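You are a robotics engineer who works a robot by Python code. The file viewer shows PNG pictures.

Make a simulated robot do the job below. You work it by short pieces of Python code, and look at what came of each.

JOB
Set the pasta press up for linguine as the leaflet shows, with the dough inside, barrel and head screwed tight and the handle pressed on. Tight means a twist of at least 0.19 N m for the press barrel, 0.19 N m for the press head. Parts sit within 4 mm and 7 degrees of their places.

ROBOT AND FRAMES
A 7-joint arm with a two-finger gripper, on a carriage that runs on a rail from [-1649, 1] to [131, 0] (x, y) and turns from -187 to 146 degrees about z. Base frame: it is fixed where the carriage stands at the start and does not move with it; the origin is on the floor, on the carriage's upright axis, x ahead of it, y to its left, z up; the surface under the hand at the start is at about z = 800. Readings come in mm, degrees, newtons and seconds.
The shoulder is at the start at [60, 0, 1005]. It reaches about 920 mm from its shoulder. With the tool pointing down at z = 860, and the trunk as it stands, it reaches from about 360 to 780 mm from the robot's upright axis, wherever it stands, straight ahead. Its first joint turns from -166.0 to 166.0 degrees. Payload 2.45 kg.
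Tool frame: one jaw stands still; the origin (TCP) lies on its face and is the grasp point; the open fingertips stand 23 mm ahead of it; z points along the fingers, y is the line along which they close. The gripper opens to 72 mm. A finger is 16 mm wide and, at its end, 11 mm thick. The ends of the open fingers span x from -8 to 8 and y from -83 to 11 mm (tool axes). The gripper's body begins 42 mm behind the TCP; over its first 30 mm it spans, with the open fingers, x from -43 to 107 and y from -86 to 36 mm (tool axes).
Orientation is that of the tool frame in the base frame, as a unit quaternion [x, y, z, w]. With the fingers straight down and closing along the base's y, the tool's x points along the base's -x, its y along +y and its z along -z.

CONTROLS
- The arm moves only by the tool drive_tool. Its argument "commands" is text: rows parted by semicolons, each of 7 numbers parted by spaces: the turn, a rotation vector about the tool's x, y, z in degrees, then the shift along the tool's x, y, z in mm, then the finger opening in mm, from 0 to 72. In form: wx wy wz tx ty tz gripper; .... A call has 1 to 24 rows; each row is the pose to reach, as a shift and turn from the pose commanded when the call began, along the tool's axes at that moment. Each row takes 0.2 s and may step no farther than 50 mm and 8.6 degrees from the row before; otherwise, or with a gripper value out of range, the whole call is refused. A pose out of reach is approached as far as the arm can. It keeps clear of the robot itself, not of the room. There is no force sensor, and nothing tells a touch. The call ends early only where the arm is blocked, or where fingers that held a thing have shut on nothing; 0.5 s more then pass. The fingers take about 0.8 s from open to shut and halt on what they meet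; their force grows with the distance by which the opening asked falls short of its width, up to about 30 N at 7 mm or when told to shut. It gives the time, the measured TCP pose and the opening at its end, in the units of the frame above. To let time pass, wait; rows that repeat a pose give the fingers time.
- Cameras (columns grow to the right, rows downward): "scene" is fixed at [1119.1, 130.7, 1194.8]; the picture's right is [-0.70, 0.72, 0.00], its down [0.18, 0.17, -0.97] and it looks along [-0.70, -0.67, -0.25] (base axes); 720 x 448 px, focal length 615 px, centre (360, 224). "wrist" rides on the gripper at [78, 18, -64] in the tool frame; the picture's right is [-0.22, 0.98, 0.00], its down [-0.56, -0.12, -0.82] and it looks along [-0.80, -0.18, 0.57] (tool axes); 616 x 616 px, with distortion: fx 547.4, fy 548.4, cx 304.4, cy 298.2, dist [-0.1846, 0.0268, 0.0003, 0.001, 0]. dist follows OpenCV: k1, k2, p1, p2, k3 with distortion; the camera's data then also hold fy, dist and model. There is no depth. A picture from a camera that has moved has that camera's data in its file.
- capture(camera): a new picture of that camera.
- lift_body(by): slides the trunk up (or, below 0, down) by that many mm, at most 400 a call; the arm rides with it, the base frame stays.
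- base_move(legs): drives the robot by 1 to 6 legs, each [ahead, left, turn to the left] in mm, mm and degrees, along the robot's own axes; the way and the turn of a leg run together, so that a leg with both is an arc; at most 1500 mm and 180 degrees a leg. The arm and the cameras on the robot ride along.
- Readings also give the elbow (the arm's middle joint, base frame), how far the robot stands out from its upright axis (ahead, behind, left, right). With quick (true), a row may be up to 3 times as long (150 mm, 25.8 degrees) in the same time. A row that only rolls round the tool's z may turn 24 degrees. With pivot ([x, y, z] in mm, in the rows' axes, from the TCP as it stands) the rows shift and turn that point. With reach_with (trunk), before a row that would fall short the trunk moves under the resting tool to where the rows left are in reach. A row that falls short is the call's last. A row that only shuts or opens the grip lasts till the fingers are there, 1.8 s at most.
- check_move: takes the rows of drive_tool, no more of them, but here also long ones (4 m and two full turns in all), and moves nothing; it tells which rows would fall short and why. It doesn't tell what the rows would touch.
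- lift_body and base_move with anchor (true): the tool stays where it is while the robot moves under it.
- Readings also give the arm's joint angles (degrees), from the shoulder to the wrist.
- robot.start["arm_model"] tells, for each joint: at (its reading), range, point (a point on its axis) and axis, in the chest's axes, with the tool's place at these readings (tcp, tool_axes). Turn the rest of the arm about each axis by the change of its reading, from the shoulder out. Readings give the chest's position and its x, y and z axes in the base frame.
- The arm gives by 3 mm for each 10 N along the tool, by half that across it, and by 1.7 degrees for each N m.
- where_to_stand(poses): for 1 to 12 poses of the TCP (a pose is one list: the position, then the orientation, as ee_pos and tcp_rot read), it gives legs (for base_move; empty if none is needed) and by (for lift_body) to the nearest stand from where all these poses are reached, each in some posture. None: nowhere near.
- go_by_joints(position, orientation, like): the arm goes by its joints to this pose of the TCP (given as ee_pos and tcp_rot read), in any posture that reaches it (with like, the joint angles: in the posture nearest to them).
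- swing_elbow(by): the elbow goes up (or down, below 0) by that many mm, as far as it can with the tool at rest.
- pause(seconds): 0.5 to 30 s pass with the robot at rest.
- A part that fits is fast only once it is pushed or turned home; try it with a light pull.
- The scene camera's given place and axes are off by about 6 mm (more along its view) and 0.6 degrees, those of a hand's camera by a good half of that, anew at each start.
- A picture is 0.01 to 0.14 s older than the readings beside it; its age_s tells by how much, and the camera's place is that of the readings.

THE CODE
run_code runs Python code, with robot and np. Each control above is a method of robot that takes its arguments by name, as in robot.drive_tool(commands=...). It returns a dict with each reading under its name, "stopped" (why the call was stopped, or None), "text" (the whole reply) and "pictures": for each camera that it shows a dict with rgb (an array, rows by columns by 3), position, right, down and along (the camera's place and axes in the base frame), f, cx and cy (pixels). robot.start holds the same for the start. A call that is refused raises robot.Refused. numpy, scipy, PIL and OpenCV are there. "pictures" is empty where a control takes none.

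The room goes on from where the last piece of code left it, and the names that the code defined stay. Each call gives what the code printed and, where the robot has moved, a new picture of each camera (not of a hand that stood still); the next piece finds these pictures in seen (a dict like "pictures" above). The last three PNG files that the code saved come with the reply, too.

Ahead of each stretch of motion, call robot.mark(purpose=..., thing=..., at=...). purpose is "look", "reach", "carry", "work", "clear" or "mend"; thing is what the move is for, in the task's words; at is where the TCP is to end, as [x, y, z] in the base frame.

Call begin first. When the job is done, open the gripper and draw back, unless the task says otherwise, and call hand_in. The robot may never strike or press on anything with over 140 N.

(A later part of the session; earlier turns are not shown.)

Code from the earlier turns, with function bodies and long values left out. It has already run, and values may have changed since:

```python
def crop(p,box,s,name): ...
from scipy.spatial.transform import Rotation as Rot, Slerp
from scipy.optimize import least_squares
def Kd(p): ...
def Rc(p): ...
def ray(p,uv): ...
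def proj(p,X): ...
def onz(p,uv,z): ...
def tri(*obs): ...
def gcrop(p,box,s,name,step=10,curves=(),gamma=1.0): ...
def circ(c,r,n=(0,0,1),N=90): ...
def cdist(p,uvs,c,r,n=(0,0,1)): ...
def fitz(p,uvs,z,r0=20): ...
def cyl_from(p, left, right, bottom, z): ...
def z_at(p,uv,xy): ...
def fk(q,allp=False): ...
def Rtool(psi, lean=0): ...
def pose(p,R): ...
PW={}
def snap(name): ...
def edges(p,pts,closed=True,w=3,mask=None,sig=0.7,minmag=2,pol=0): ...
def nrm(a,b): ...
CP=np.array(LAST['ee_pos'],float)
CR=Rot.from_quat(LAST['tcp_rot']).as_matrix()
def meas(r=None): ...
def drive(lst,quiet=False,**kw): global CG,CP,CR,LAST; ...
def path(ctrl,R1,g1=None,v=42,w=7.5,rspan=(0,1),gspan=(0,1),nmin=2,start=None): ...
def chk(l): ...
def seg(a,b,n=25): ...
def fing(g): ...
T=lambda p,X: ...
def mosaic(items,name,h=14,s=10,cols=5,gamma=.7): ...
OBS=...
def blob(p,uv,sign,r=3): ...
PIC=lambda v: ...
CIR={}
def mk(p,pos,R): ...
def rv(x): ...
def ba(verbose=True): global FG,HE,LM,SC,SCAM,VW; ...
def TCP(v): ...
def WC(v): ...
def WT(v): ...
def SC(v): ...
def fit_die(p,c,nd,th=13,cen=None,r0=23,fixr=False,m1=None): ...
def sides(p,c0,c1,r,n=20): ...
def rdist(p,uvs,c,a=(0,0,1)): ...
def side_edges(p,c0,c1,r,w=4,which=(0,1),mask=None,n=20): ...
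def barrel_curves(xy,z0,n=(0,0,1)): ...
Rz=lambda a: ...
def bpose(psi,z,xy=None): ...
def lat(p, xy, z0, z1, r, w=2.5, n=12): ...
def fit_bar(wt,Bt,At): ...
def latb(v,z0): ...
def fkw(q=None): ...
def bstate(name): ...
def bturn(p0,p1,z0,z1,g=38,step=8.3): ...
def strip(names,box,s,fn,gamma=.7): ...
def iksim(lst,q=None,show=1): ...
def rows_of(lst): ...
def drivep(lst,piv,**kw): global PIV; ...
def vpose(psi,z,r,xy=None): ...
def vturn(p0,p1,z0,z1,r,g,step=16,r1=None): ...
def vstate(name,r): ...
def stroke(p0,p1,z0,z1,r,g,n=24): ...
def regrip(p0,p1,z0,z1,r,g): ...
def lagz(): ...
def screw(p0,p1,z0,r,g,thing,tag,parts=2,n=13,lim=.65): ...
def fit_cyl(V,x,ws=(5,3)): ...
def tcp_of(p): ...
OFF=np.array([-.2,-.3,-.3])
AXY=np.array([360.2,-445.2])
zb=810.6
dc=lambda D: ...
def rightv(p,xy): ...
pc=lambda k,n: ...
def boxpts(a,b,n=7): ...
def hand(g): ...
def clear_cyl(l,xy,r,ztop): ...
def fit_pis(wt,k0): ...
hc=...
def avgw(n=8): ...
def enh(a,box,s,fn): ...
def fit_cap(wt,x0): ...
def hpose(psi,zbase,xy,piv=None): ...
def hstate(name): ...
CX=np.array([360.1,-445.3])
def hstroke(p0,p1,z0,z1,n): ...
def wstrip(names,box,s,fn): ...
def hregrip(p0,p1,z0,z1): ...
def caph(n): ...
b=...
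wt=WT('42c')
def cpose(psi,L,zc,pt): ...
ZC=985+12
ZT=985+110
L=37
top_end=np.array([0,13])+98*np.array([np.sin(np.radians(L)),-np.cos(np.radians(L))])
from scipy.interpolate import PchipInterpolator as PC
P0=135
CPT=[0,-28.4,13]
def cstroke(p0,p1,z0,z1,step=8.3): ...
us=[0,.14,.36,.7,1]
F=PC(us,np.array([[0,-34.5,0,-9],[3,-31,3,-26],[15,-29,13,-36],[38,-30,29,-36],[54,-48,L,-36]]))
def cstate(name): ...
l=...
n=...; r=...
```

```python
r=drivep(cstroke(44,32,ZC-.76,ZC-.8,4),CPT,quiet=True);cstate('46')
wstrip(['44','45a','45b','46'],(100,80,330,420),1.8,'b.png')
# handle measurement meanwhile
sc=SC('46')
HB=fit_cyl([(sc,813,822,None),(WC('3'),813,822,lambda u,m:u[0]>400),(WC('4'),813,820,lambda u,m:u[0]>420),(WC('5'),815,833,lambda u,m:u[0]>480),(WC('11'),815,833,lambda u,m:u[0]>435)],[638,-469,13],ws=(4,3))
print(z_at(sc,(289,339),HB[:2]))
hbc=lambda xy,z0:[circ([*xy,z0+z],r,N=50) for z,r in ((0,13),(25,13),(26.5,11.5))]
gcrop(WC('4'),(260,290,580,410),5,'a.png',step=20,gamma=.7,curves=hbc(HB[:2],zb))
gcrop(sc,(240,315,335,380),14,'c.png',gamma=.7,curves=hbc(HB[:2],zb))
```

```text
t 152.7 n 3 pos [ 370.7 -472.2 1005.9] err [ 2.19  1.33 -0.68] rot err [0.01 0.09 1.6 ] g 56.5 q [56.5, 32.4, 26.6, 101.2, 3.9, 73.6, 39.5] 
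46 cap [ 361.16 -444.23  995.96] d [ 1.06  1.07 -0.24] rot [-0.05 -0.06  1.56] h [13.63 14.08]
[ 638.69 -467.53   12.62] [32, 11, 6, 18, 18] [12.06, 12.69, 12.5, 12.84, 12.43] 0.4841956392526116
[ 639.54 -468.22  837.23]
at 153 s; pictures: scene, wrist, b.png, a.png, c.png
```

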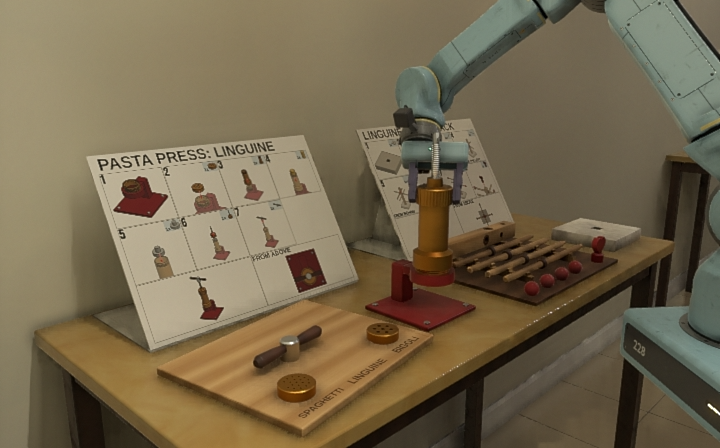

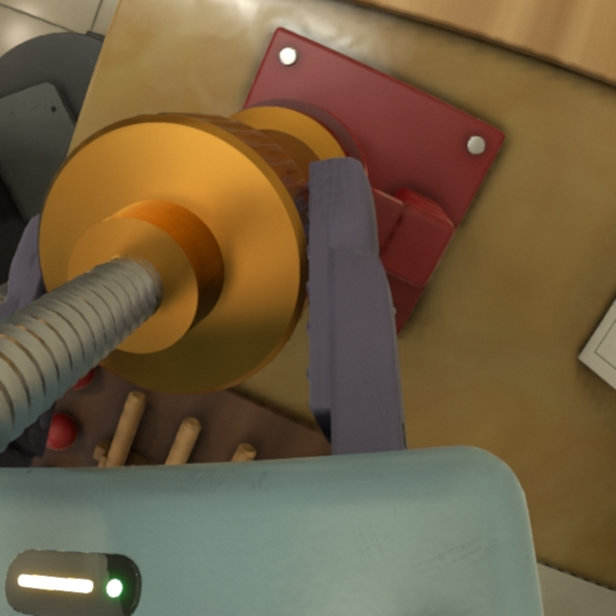

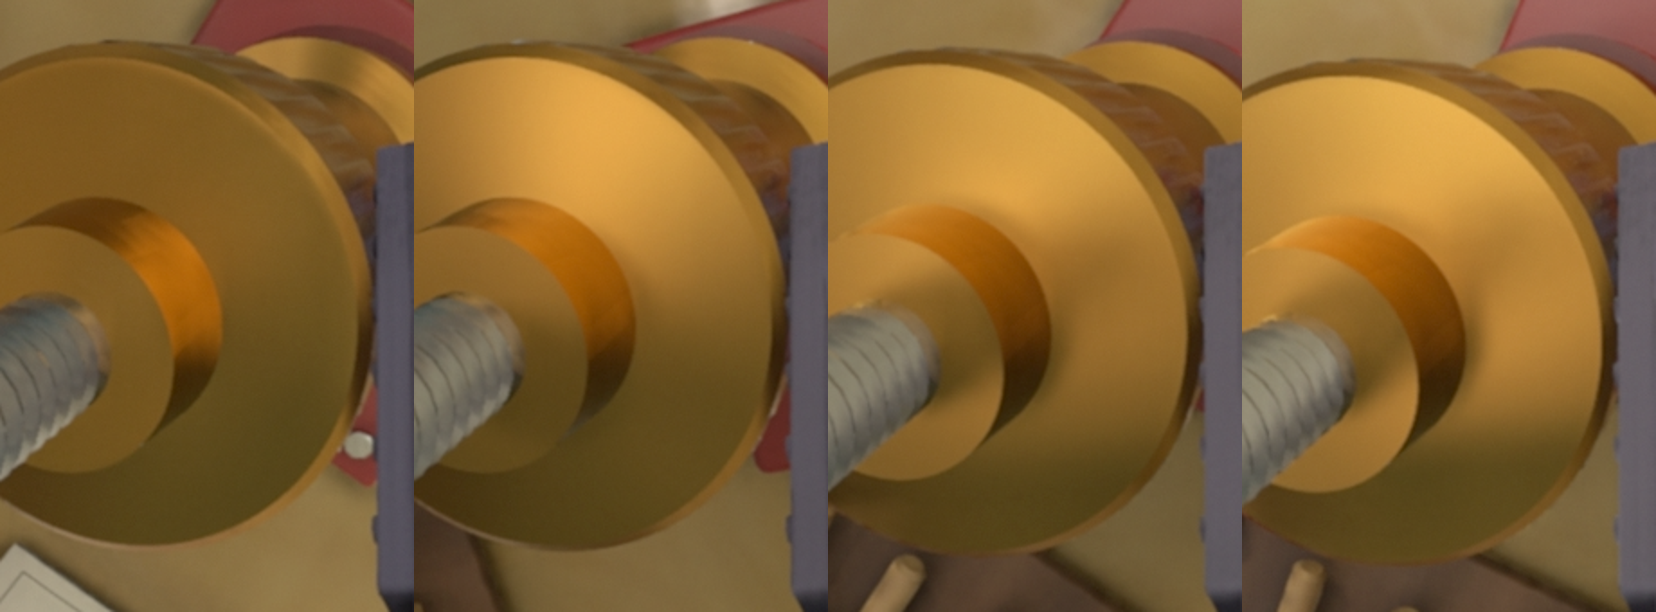

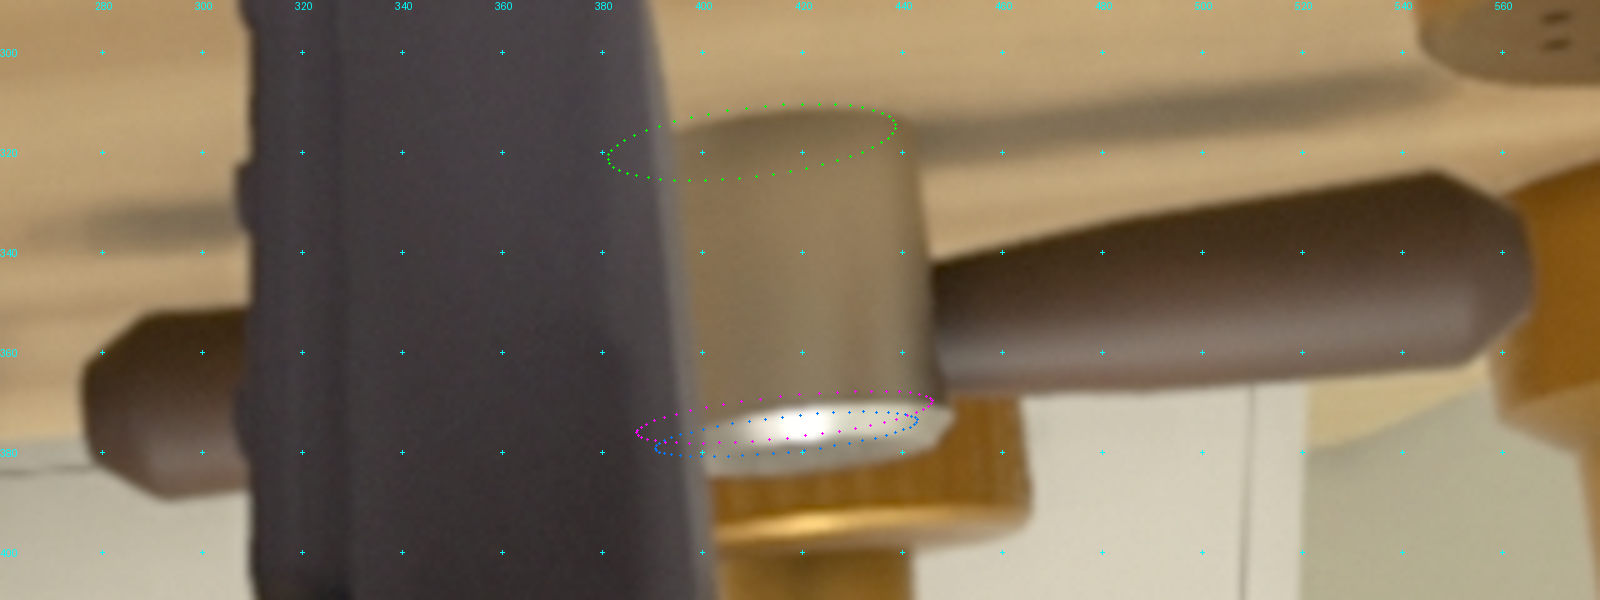

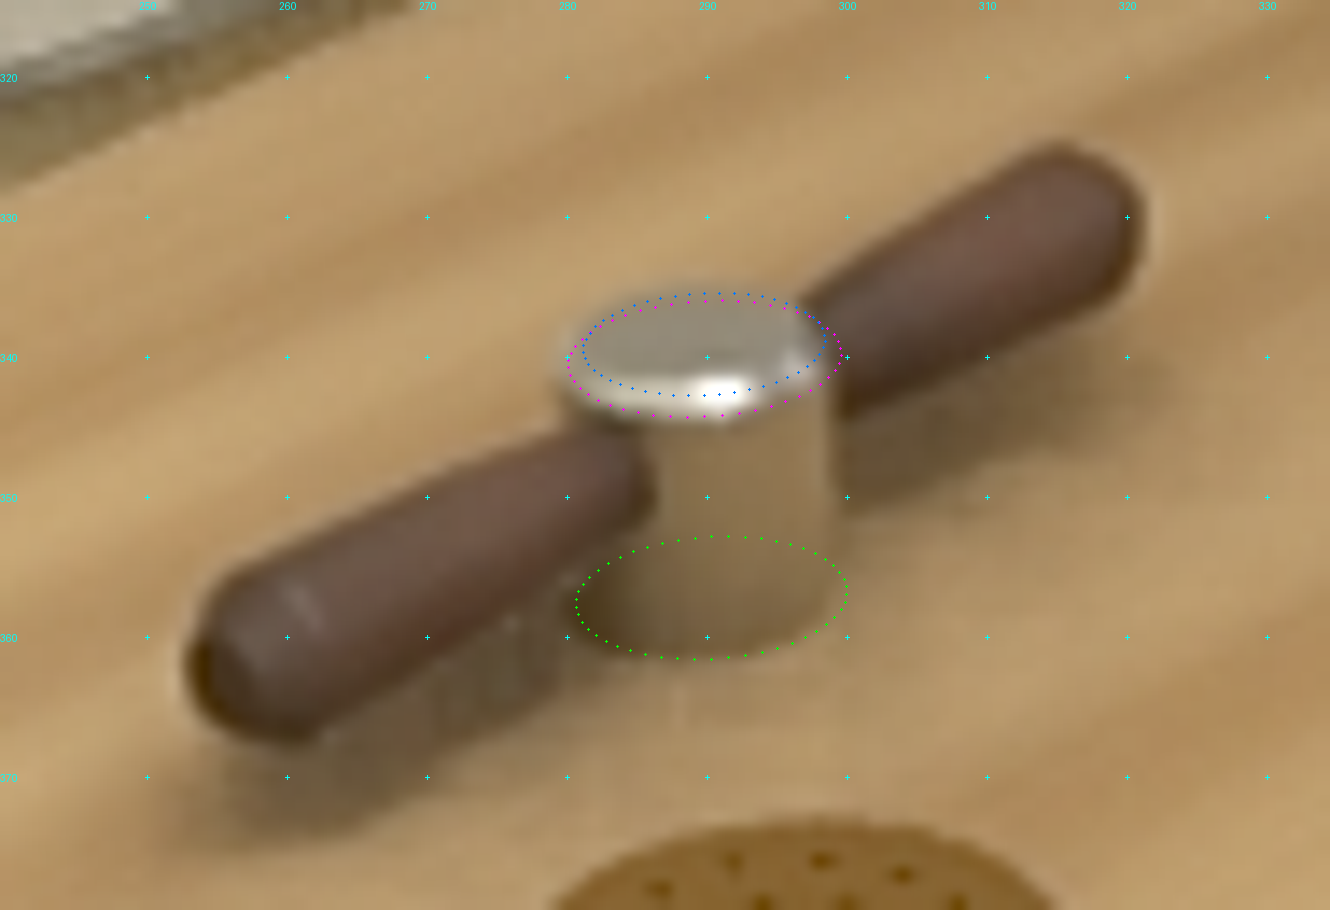

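```python
ZT=984.2+110
def hand_dist(p,R,g,pts):
    X=(pts-p)@R;d=[]
    for a,b in (([-8,0,-42],[8,14,23]),([-8,-g-14,-42],[8,-g,23]),([-43,-86,-75],[22,36,-42]),([55,-2,-105],[110,38,-42]),([22,-2,-105],[60,30,-65]),([-42,-42,-230],[42,42,-73])):
        d.append(np.linalg.norm(np.maximum(np.maximum(np.array(a)-X,X-np.array(b)),0),axis=1).min())
    return min(d)
press=np.vstack([circ([*CX,z],5.5,N=12) for z in np.linspace(1025,ZT,15)]+[circ([*CX,z],28.4,N=40) for z in np.linspace(884,1009,14)]+[circ([*CX,1025],12.3,N=20)])
HBX=np.array([640,-468.]);Rn=Rtool(9.3)
wp=[(32,37,[57,-34,-62]),(31,36,[49,-36,-46]),(30,30,[36,-36,-28]),(28,22.5,[17,-36,-17]),(26,15,[-10,-36,-12]),(23,8,[-44,-36,-14])]
l0=[(*cpose(a,b,ZT,c),72) for a,b,c in wp]
pre=np.array([*HBX,838.6])-Rn@np.array([-4,-23,50])+OFF
l1=path([l0[-1][0]+[90,20,-5],pre+[-10,0,130],pre],Rn,46,start=l0[-1],v=40,rspan=(0,.6),gspan=(.3,.9))
l1=l1[1:];l=l0+l1
print([round(hand_dist(*x,press)) for x in l],[round(float(np.linalg.norm(b[0]-a[0]))) for a,b in zip([(CP,)]+l,l)])
if chk(l):
    robot.mark(purpose='clear',thing='press head',at=list(l0[-1][0]))
    drive([(CP,CR,72)],quiet=True);cstate('47')
    robot.mark(purpose='reach',thing='handle',at=[*(HBX+Rn[:2,1]*13),838])
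    drive(l);vstate('48',23)
    hbc=lambda xy,z0:[circ([*xy,z0+z],r,N=50) for z,r in ((0,13),(26,13),(28,11))]
    gcrop(WC('48'),(130,0,370,300),4,'a.png',step=20,gamma=.7,curves=hbc(HBX,zb))
```

```text
[6, 8, 15, 23, 29, 28, 30, 48, 80, 116, 141, 162, 180, 195, 202, 204, 205] [7, 19, 24, 21, 25, 31, 22, 28, 38, 40, 40, 40, 40, 38, 28, 17, 6]
17 every row is in reach
t 153.3 n 1 pos [ 370.2 -472.3 1005.8] err [ 1.69  1.23 -0.78] rot err [-0.03 -0.14  0.05] g 71.4 q [56.6, 32.1, 26.3, 101.8, 5.2, 72.6, 40.3] 
47 cap [ 361.47 -444.16  996.25] d [1.37 1.14 0.05] rot [ 0.05 -0.18 -0.01] h [13.6 14.3]
t 157.2 n 17 pos [ 648.3 -488.7  890. ] err [0.84 1.65 1.7 ] rot err [-0.12  0.1  -0.12] g 47.6 q [8.4, 55.9, 10.5, 65.1, -29.6, 70.3, 113.9] 
["joints allow a turn about the tool's z of: [150.0, -300.0]"]
48 axis [ 644.07 -466.9   889.41] d [0.13 0.46 0.81] rot [-0.15  0.09 -0.11] lagz [-0.12 -0.12 -0.1 ]
at 157 s; pictures: scene, wrist, a.png
```

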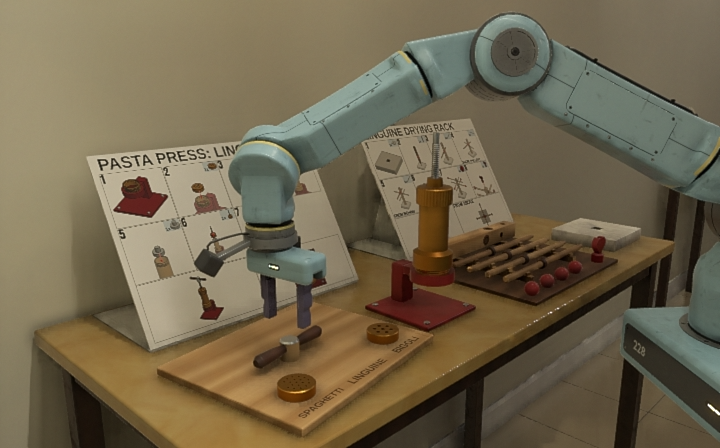

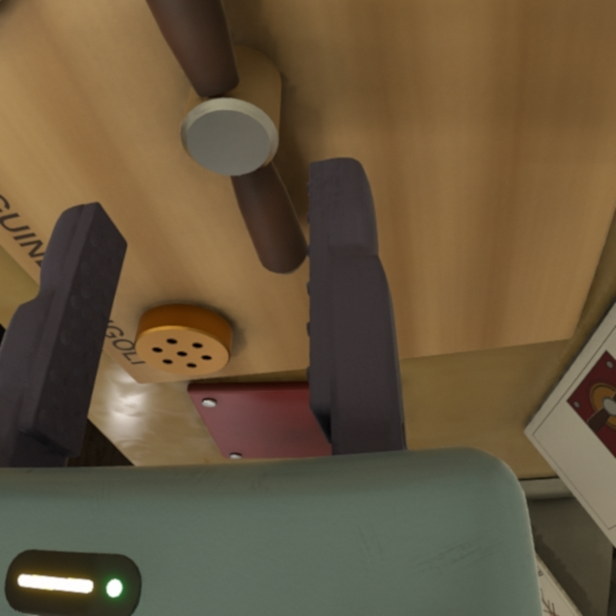

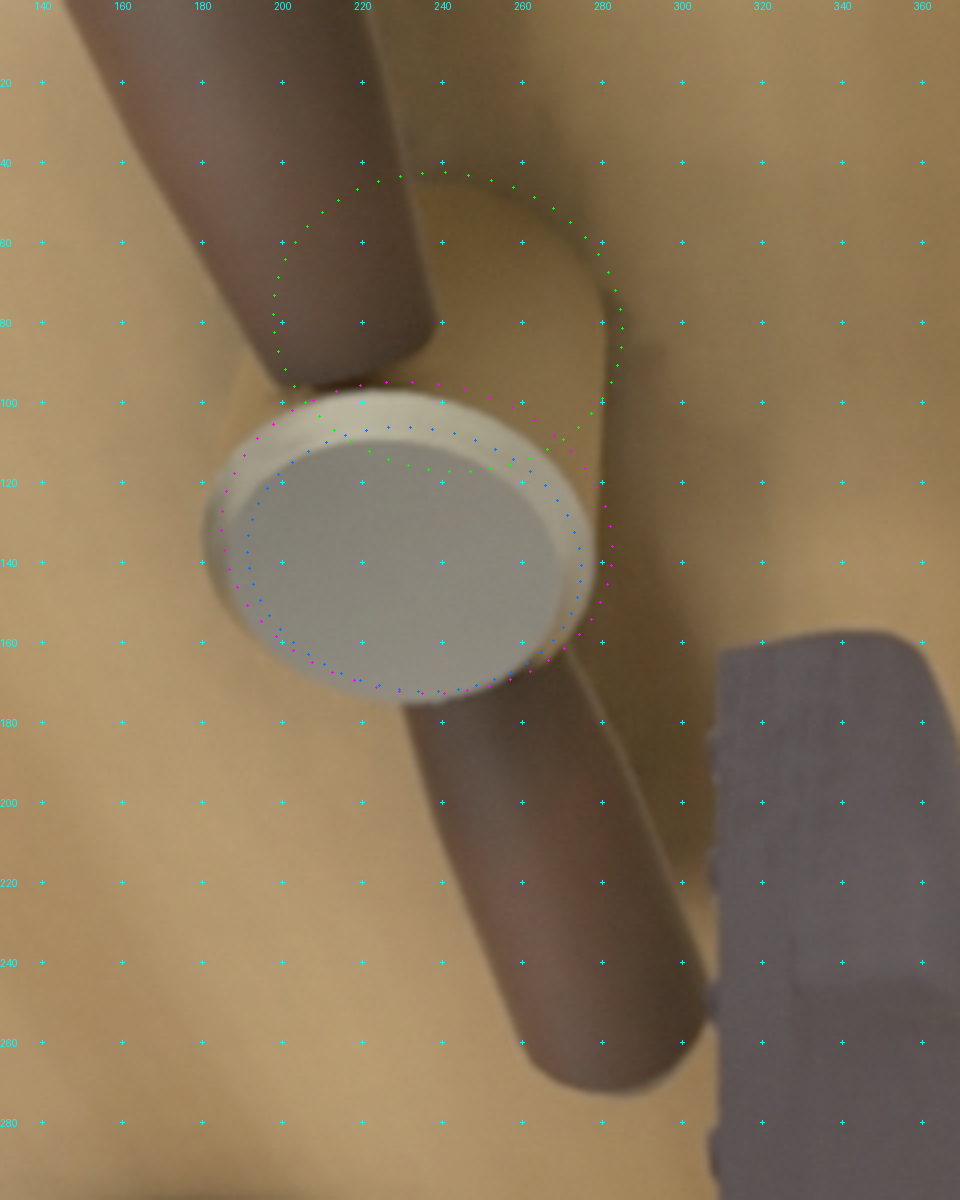

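```python
its=[]
for v,ks in (('48',(('big',-1,4),('bolt_near',1,7),('lf1',1,3),('lf2',1,3))),('43',(('big',-1,5),('bolt_near',1,9),('bolt_right',1,9),('bolt_4',1,9),('lf1',1,3))),('47',(('bolt_near',1,9),('bolt_4',1,9)))):
    w=WC(v)
    for k,sg,r_ in ks:
        uv=proj(w,LM[k])[0]
        if k.startswith('bolt'):
            u0,v0=int(uv[0])-14,int(uv[1])-14;sub=w['rgb'][v0:v0+29,u0:u0+29].astype(float);m=sub[...,1]/sub[...,0]>.72
            yy,xx=np.nonzero(m);b=(u0+xx.mean(),v0+yy.mean()+(.6 if v=='48' else 0))
        elif uv[0]<602: b=blob(w,uv,sg,r_)
        else: continue
        print(v,k,np.array(b)-uv);its.append((v+' '+k,w,b))
        if np.abs(np.array(b)-uv).max()<5:OBS[k][v]=b
mosaic(its,'b.png',h=14,s=8,cols=6)
ob={}
for v,ww in (('48',6),('5',3),('6',3)):
    w=WC(v);x=np.array([639.5,-467.3,13])
    for k in (ww,2):
        e=edges(w,circ([*x[:2],zb+26],x[2],N=60),w=k,mask=lambda u,m:m[1]<.2,pol=-1);x,res=fitz(w,e,zb+26,13)
    ob[v]=e;print(v,x,res)
CIR['hub']=dict(c=np.array([639.5,-467.3,zb+26]),r=13,obs=ob)
ba(False);w=WC('48');print(w['tp']-CP,fkw()[0]-CP)
zc=zb+18.5
a=(onz(w,(147,0),zc)+onz(w,(220,-10),zc))/2;b=(onz(w,(261.5,263),zc)+onz(w,(307,252),zc))/2;print(a,b,np.degrees(np.arctan2(*(a-b)[1::-1])))
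print(w['tR'].T@(CIR['hub']['c']-w['tp']))
```

```text
48 big [-1.79  0.78]
48 bolt_near [-4.1  3.7]
48 lf1 [-0.63  2.1 ]
43 big [ 1.36 -0.37]
43 bolt_near [ 1.56 -0.54]
43 bolt_right [2.25 0.13]
43 bolt_4 [-1.9  -1.61]
43 lf1 [ 0.97 -0.4 ]
47 bolt_near [-0.69 -0.98]
47 bolt_4 [-1.76  3.39]
48 [ 639.8  -467.03   12.56] 2.3160583988193726
5 [ 640.7  -467.66   12.81] 0.30118455931376026
6 [ 640.8  -467.31   12.65] 0.4729629760548082
cost 92.58136122274813 he [ 3.32 -1.39 -0.6   0.15  0.25 -0.26] [0.27 0.21 0.42 0.04 0.05 0.06] 
sc [ 0.28  0.69 -4.95 -0.01  0.11  0.11] [1.88 1.78 2.08 0.12 0.12 0.09] fg [-0.47  0.86 -0.18]
bore [ 360.26 -445.27  889.     19.84] [0.36 0.3  0.73 0.1 ]
rim [ 360.24 -445.3   894.08   26.95] [0.28 0.23 0.53 0.09]
mouth [ 359.93 -444.71  998.02   20.92] [0.18 0.21 0.43 0.08]
hub [ 640.12 -467.26  836.89   12.66] [0.38 0.29 0.43 0.12]
[0.32 1.28 0.41] [-0.1   0.23  0.34]
[ 676.84 -460.96  829.1 ] [ 579.99 -476.51  829.1 ] 9.117004929678027
[ -4.01 -22.94  51.75]
at 157 s; pictures: b.png
```

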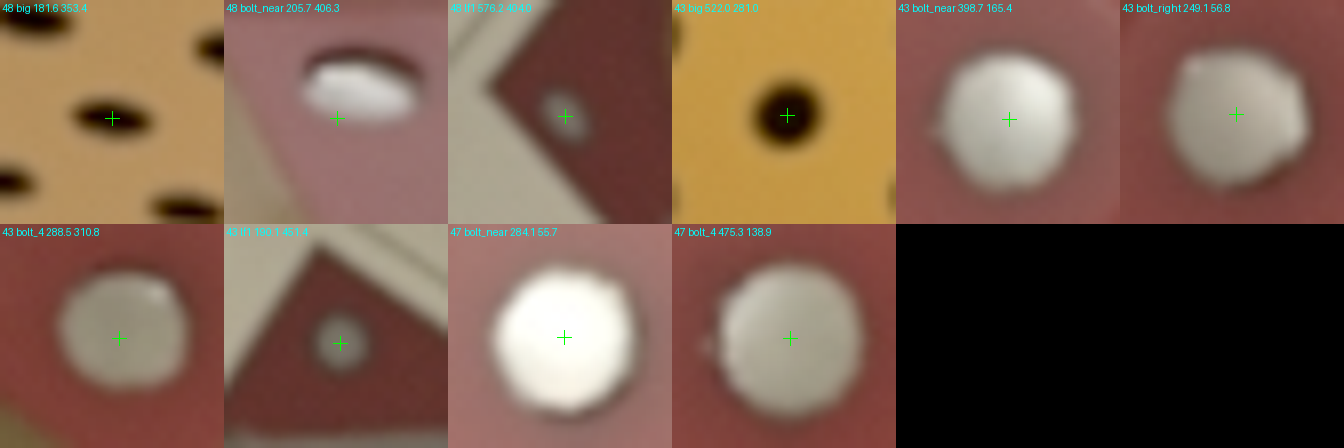

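```python
OBS['bolt_near']['48']=(208.5,402.8);OBS['bolt_4']['43']=(289.1,310.2)
hub48=[(180.2,133),(182.5,120),(190,109),(203,100.5),(224,96.8),(246,100.3),(264,111),(275,126),(278.3,141),(275.5,153)]
CIR['hub']['obs']['48']=np.array(hub48);ba(False);w=WC('48')
err=(w['tp']-CP)*1.0;HUB=CIR['hub']['c'].copy();RH=CIR['hub']['r'];print(err,w['tR'].T@(HUB-w['tp']))
yn=Rn[:,1];gp=np.array([*HUB[:2],zb+3.5+23])+yn*13.0-err
l=[(gp+yn*10+Rn[:,0]*3+[0,0,42],Rn,46),(gp+yn*9+Rn[:,0]*1+[0,0,22],Rn,46),(gp+yn*6+[0,0,7],Rn,44),(gp+yn*2+[0,0,1],Rn,42),(gp,Rn,38),(gp,Rn,33),(gp,Rn,14)]
drive(l);vstate('49',13)
```

```text
cost 61.84522027105702 he [ 3.49 -1.33 -0.55  0.16  0.21 -0.27] [0.27 0.21 0.41 0.04 0.05 0.06] 
sc [ 0.06  0.96 -5.12 -0.04  0.1   0.12] [1.88 1.78 2.09 0.12 0.12 0.09] fg [-0.45  0.9  -0.11]
bore [ 360.22 -445.2   889.09   19.85] [0.36 0.3  0.72 0.1 ]
rim [ 360.22 -445.25  894.14   26.96] [0.27 0.23 0.53 0.09]
mouth [ 359.93 -444.74  998.     20.95] [0.18 0.21 0.43 0.08]
hub [ 640.3  -467.15  837.32   13.05] [0.37 0.3  0.41 0.08]
[0.4  1.15 0.53] [ -3.83 -23.1   51.46]
t 159.1 n 7 pos [ 641.9 -480.3  838.6] err [-0.11  0.83  2.03] rot err [-0.12  0.1  -0.12] g 24.8 q [8.0, 58.3, 9.8, 69.9, -27.3, 61.5, 117.8] 
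["joints allow a turn about the tool's z of: [140.0, -310.0]"]
49 axis [ 640.07 -467.19  837.77] d [-0.04  0.81  0.9 ] rot [-0.16  0.06 -0.11] lagz [-0.1  -0.12 -0.12]
at 159 s; pictures: scene, wrist
```

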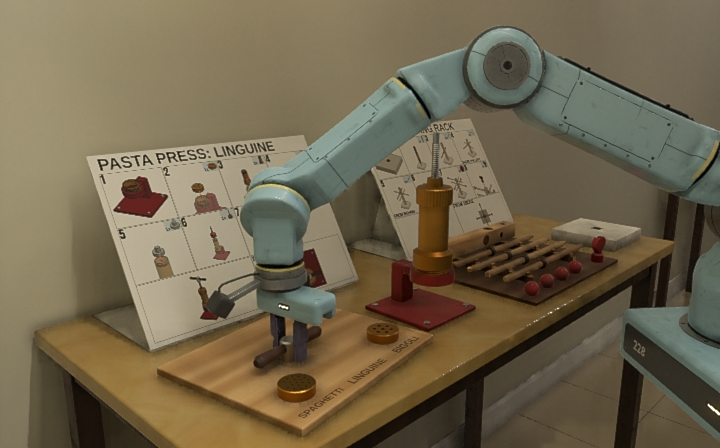

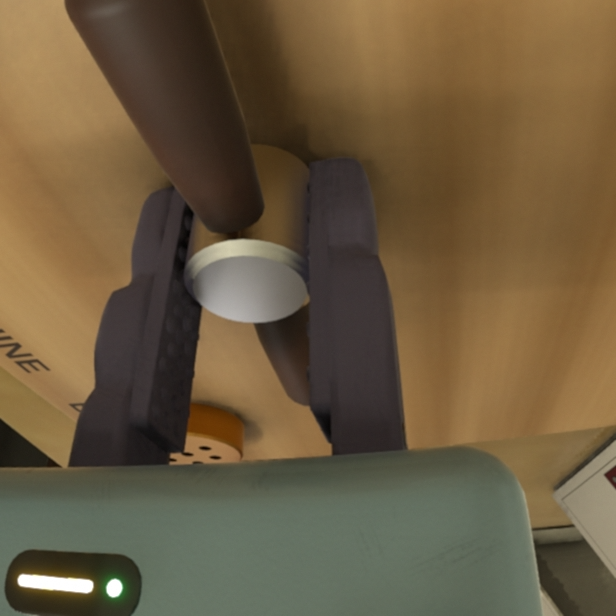

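```python
t,R=TCP('49');print('hub expected',R.T@(HUB-t))
def fit_hub(wt,x0):
    x=np.array(x0,float)
    for ww in (5,2.5):
        e=edges(wt,circ(x,RH,N=100),w=ww,mask=lambda u,m:m[1]<.1 and u[0]<303,pol=-1)
        s=least_squares(lambda x:cdist(wt,e,x,RH),x,loss='soft_l1',f_scale=.4);x=s.x
    print('hub ring in tool',x,s.fun.std());return x
ht=fit_hub(WT('49'),R.T@(HUB-t))
Nb=np.array([.3,-12.5,27.2]);Rh=Rtool(0.2)
hp=np.array([*CX,ZT+13])-Rh@Nb
l=path([CP+[0,0,170],hp+[200,-15,50],hp+[0,0,65],hp],Rh,v=40,rspan=(.15,.85))
bar=lambda p,R:p+np.vstack([seg([-64,-12.5,8.5],[64,-12.5,8.5]),[[0,-12.5,19]]])@R.T
print([int(np.linalg.norm(bar(p,R)[:,None]-press[None],axis=2).min()-8.5) for p,R,g in l])
if chk(l):
    robot.mark(purpose='carry',thing='handle',at=list(hp-[0,0,28]))
    drive(l);vstate('50',12.5);fit_hub(WT('50'),ht)
    w=WC('50');s=SC('50')
    gcrop(w,(130,0,430,330),3.5,'a.png',step=20,gamma=.7,curves=hc(AXY,984.2)[1:]+sides(w,[*AXY,1026],[*AXY,1077],5.5))
    gcrop(s,(390,75,480,165),12,'b.png',gamma=.8,curves=[T(w,circ(Nb,13)),circ([*AXY,ZT],5)])
```

```text
hub expected [ -0.05 -12.21   0.12]
hub ring in tool [ -0.02 -12.55  -0.74] 0.2093533171896515
[189, 186, 183, 179, 174, 166, 153, 138, 124, 116, 91, 67, 53, 52, 52, 37, 25, 16, 13]
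19 every row is in reach
t 163.4 n 19 pos [ 360.2 -458.1 1136.8] err [ 0.36 -0.3   2.4 ] rot err [-0.11 -0.11  0.14] g 24.8 q [29.4, 14.6, 4.5, 94.6, -25.4, 83.9, 90.6] 
["joints allow a turn about the tool's z of: [90.0, -290.0]"]
50 axis [ 359.59 -445.36 1136.18] d [-0.41 -0.36  1.48] rot [-0.1  -0.11  0.16] lagz [0.18 0.14 0.15]
hub ring in tool [ -0.05 -12.43  -0.71] 0.2676740994418991
at 163 s; pictures: scene, wrist, a.png, b.png
```

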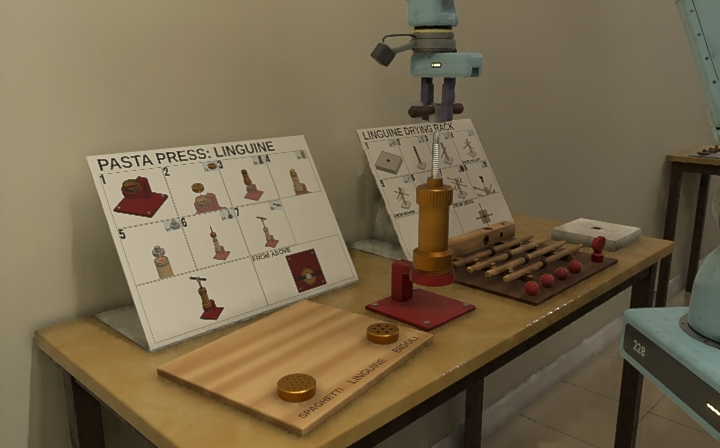

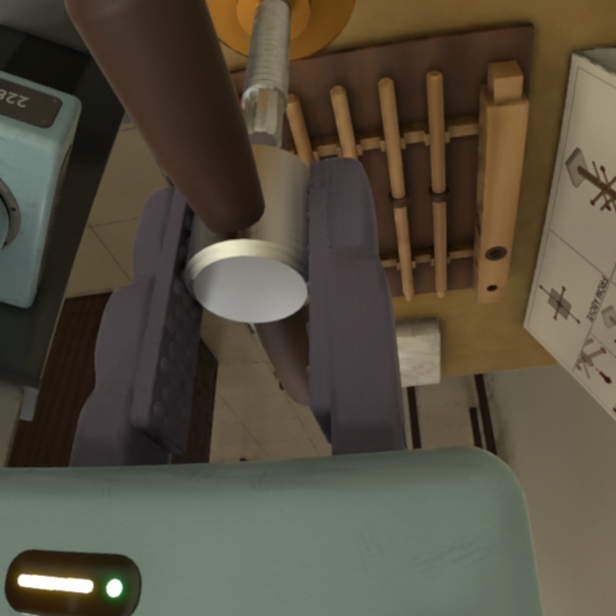

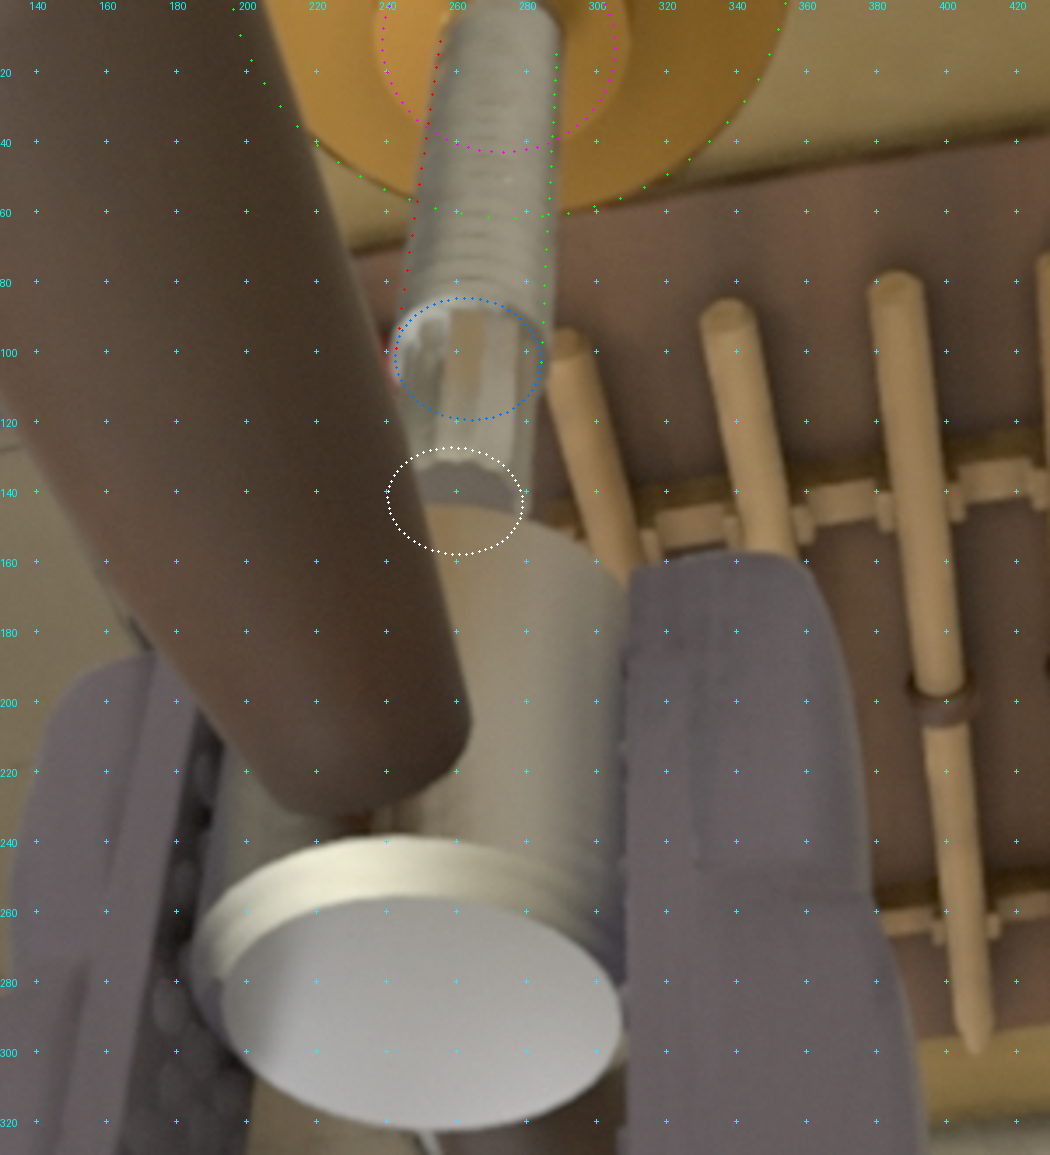

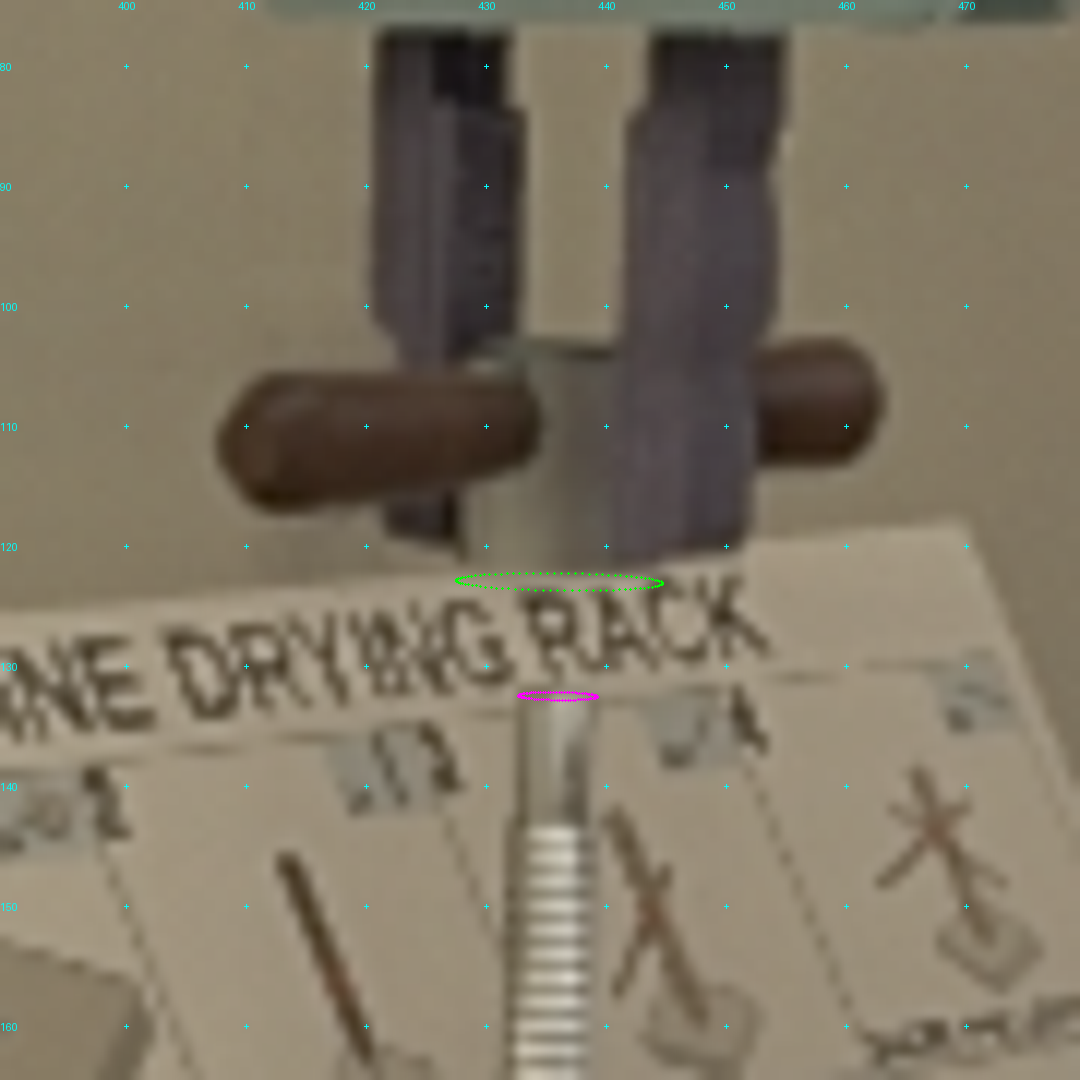

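```python
w=WC('50');s=SC('50')
hb=T(w,[0,-12.45,26])[0];print('hub',hb,'fk',(fkw()[0]+fkw()[1]@[0,-12.45,26]))
a=lat(w,AXY,1050,1076,5.7,4);b=lat(s,AXY,1045,1076,5.6,2);print(a,b)
rs,rw=rightv(s,AXY),rightv(w,AXY);print(rs,rw)
print('wrist lateral spindle-hub',rw@(AXY-hb[:2])+a[2])
e=edges(w,circ([*AXY,984.2+24.3],28.3,N=200),w=4,mask=lambda u,m:(u[0]>295 or 220<u[0]<245));print(fitz(w,e,984.2+24.3,28.3))
# scene: bar ends and fingers give the hub's lateral place
for uv in ((407.6,111.5),(463,108)): pass
print(proj(s,T(w,[[64,-12.45,7],[-64,-12.45,7],[0,-12.45,7]])))
g=s['rgb'][85:98].astype(float).mean((0,2));d=np.abs(np.gradient(g));
cen=lambda a,b:(np.arange(a,b)*d[a:b]**2).sum()/(d[a:b]**2).sum()
print('finger gap centre',(cen(431,436)+cen(439,444))/2,(cen(418,423)+cen(452,457))/2,proj(s,T(w,[0,-12.45,-20])))
A=avgw();enh(A,(230,70,300,160),14,'a.png')
```

```text
hub [ 359.87 -445.62 1109.8 ] fk [ 359.24 -444.96 1109.47]
[-5.86  6.23  0.19] [-3.3   3.6   0.15]
[-0.61  0.8 ] [-0.33 -0.94]
wrist lateral spindle-hub -0.3207566469656854
(array([ 360.89, -445.95,   28.57]), np.float64(1.490712387834345))
[[409.8  111.47]
 [461.08 107.75]
 [436.67 109.52]]
finger gap centre 437.35647597141906 437.36257578931895 [[437.29  91.31]]
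at 163 s; pictures: a.png
```

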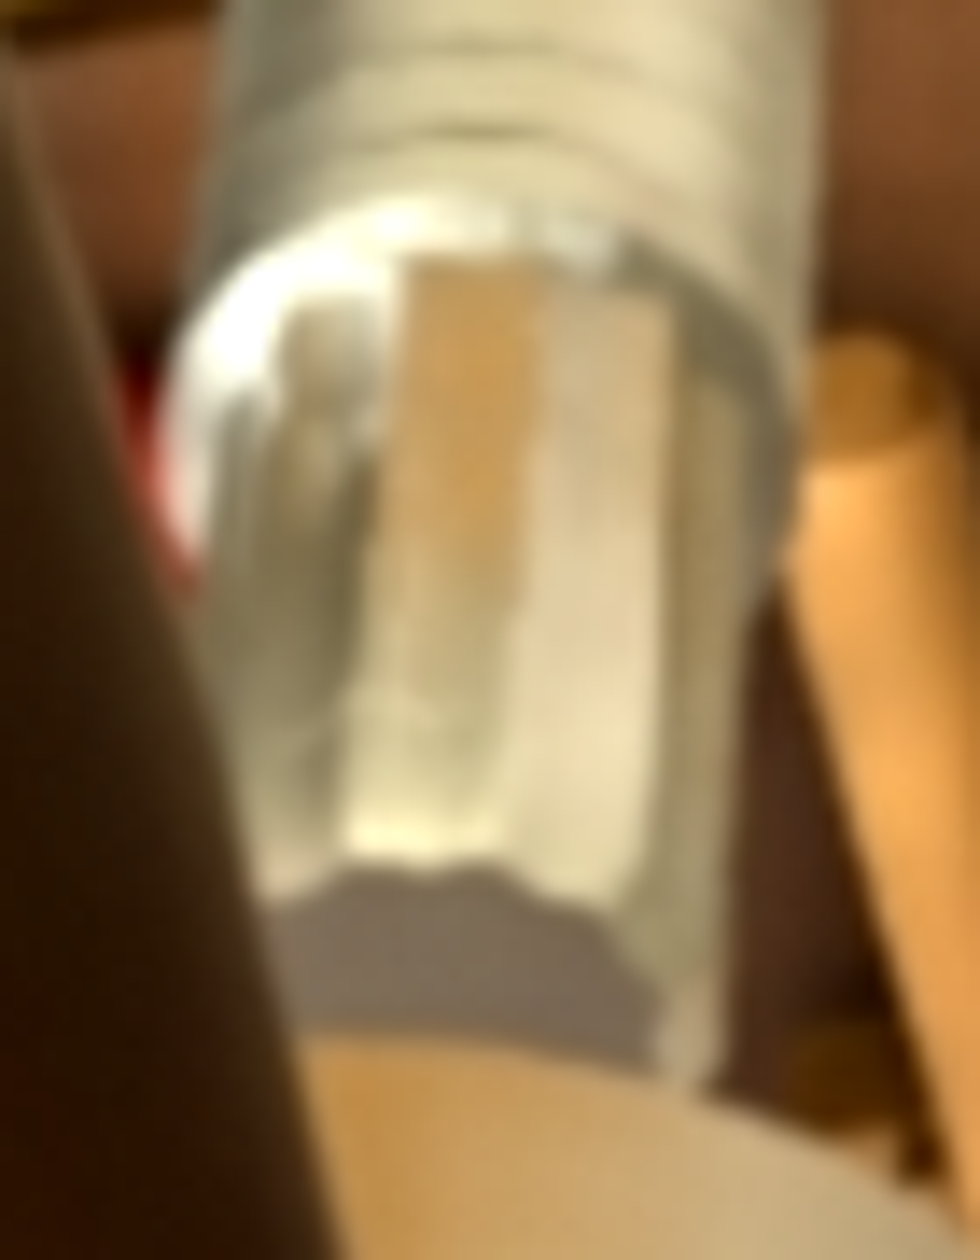

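```python
NP=np.array([0,-12.45,0]);NX=(CP+CR@NP)[:2]+[.35,.25];Rh=Rtool(-1.5);print(NX)
def npose(z): return np.array([*NX,z])-Rh@NP,Rh
def nstate(name):
    snap(name);t,R=tcp_of(PW[name]);t3,R3=fkw()
    b=(t+R@NP+t3+R3@NP+[0,0,.4])/2;c=CP+CR@NP
    print(name,'axis',b,'d',b-c,'rot',Rot.from_matrix(R@CR.T).as_rotvec(degrees=True));h=fit_hub(WT(name),ht);return (b-c)[2],b[2]-h[2]
drive([(*npose(z),14) for z in (1128,1122,1118.5,1115.5,1113)]);print(nstate('51'))
strip(['50','51'],(400,85,470,165),10,'a.png')
```

```text
[ 360.15 -445.1 ]
t 164.8 n 5 pos [ 359.6 -456.9 1114. ] err [-0.22  0.65  1.  ] rot err [-0.23 -0.11  0.01] g 24.8 q [29.0, 15.3, 4.0, 97.6, -23.7, 79.2, 94.2] 
["joints allow a turn about the tool's z of: [80.0, -290.0]"]
51 axis [ 359.66 -444.74 1113.87] d [-0.49  0.36  0.87] rot [-0.24 -0.1   0.02]
hub ring in tool [  0.05 -12.37  -0.81] 0.2317484435791312
(np.float64(0.8747432515694982), np.float64(1114.6816685256524))
at 165 s; pictures: scene, wrist, a.png
```

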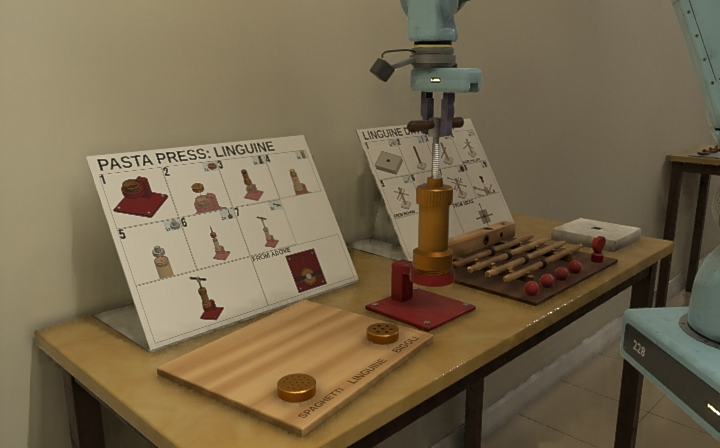

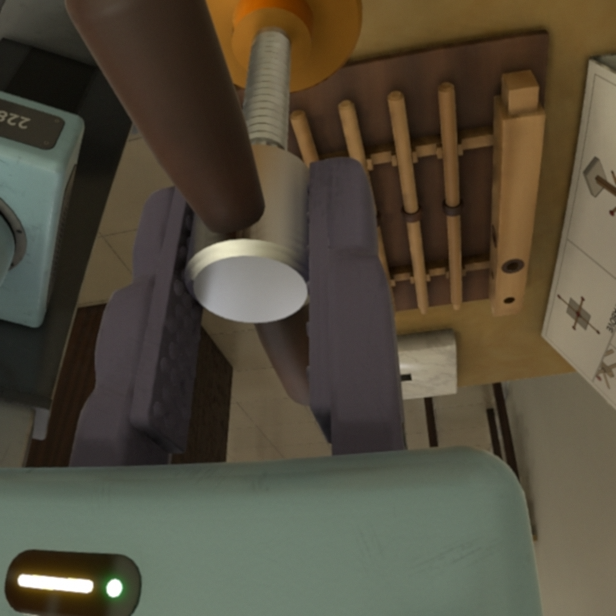

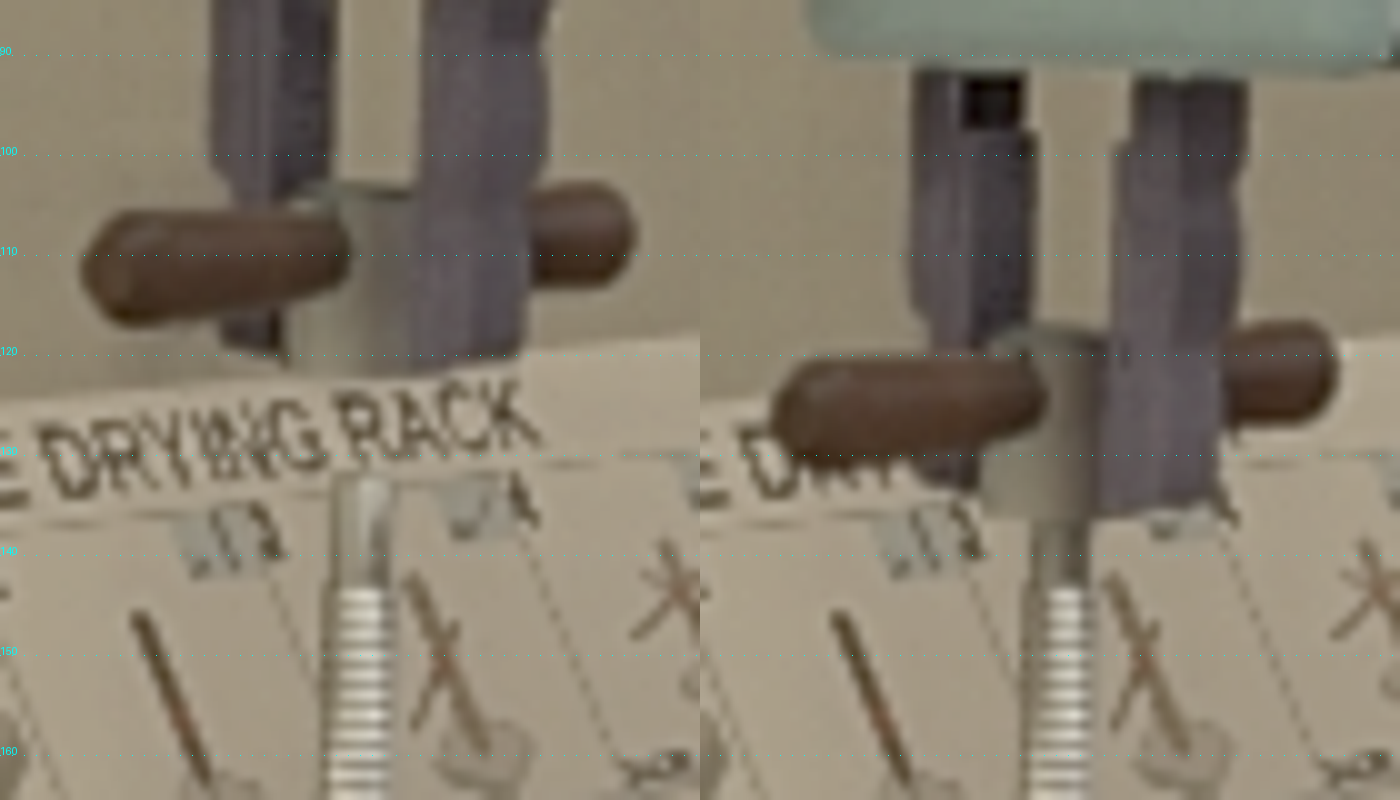

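```python
robot.mark(purpose='work',thing='handle',at=list(npose(1103)[0]))
drive([(*npose(z),14) for z in (1110,1107,1104,1101,1098,1096)]);print(nstate('52'))
strip(['51','52'],(400,85,470,165),10,'a.png')
```

```text
t 166.2 n 6 pos [ 360.5 -457.8 1105.1] err [ 0.68 -0.25  9.1 ] rot err [-0.11  0.    0.01] g 24.8 q [31.1, 15.9, 6.7, 98.6, -23.9, 77.3, 95.8] 
["joints allow a turn about the tool's z of: [80.0, -300.0]"]
52 axis [ 360.23 -445.16 1103.97] d [ 0.08 -0.06  7.97] rot [-0.17 -0.    0.08]
hub ring in tool [  0.01 -12.38  -0.73] 0.2251015499355705
(np.float64(7.970294799077237), np.float64(1104.7050291224418))
at 166 s; pictures: scene, wrist, a.png
```

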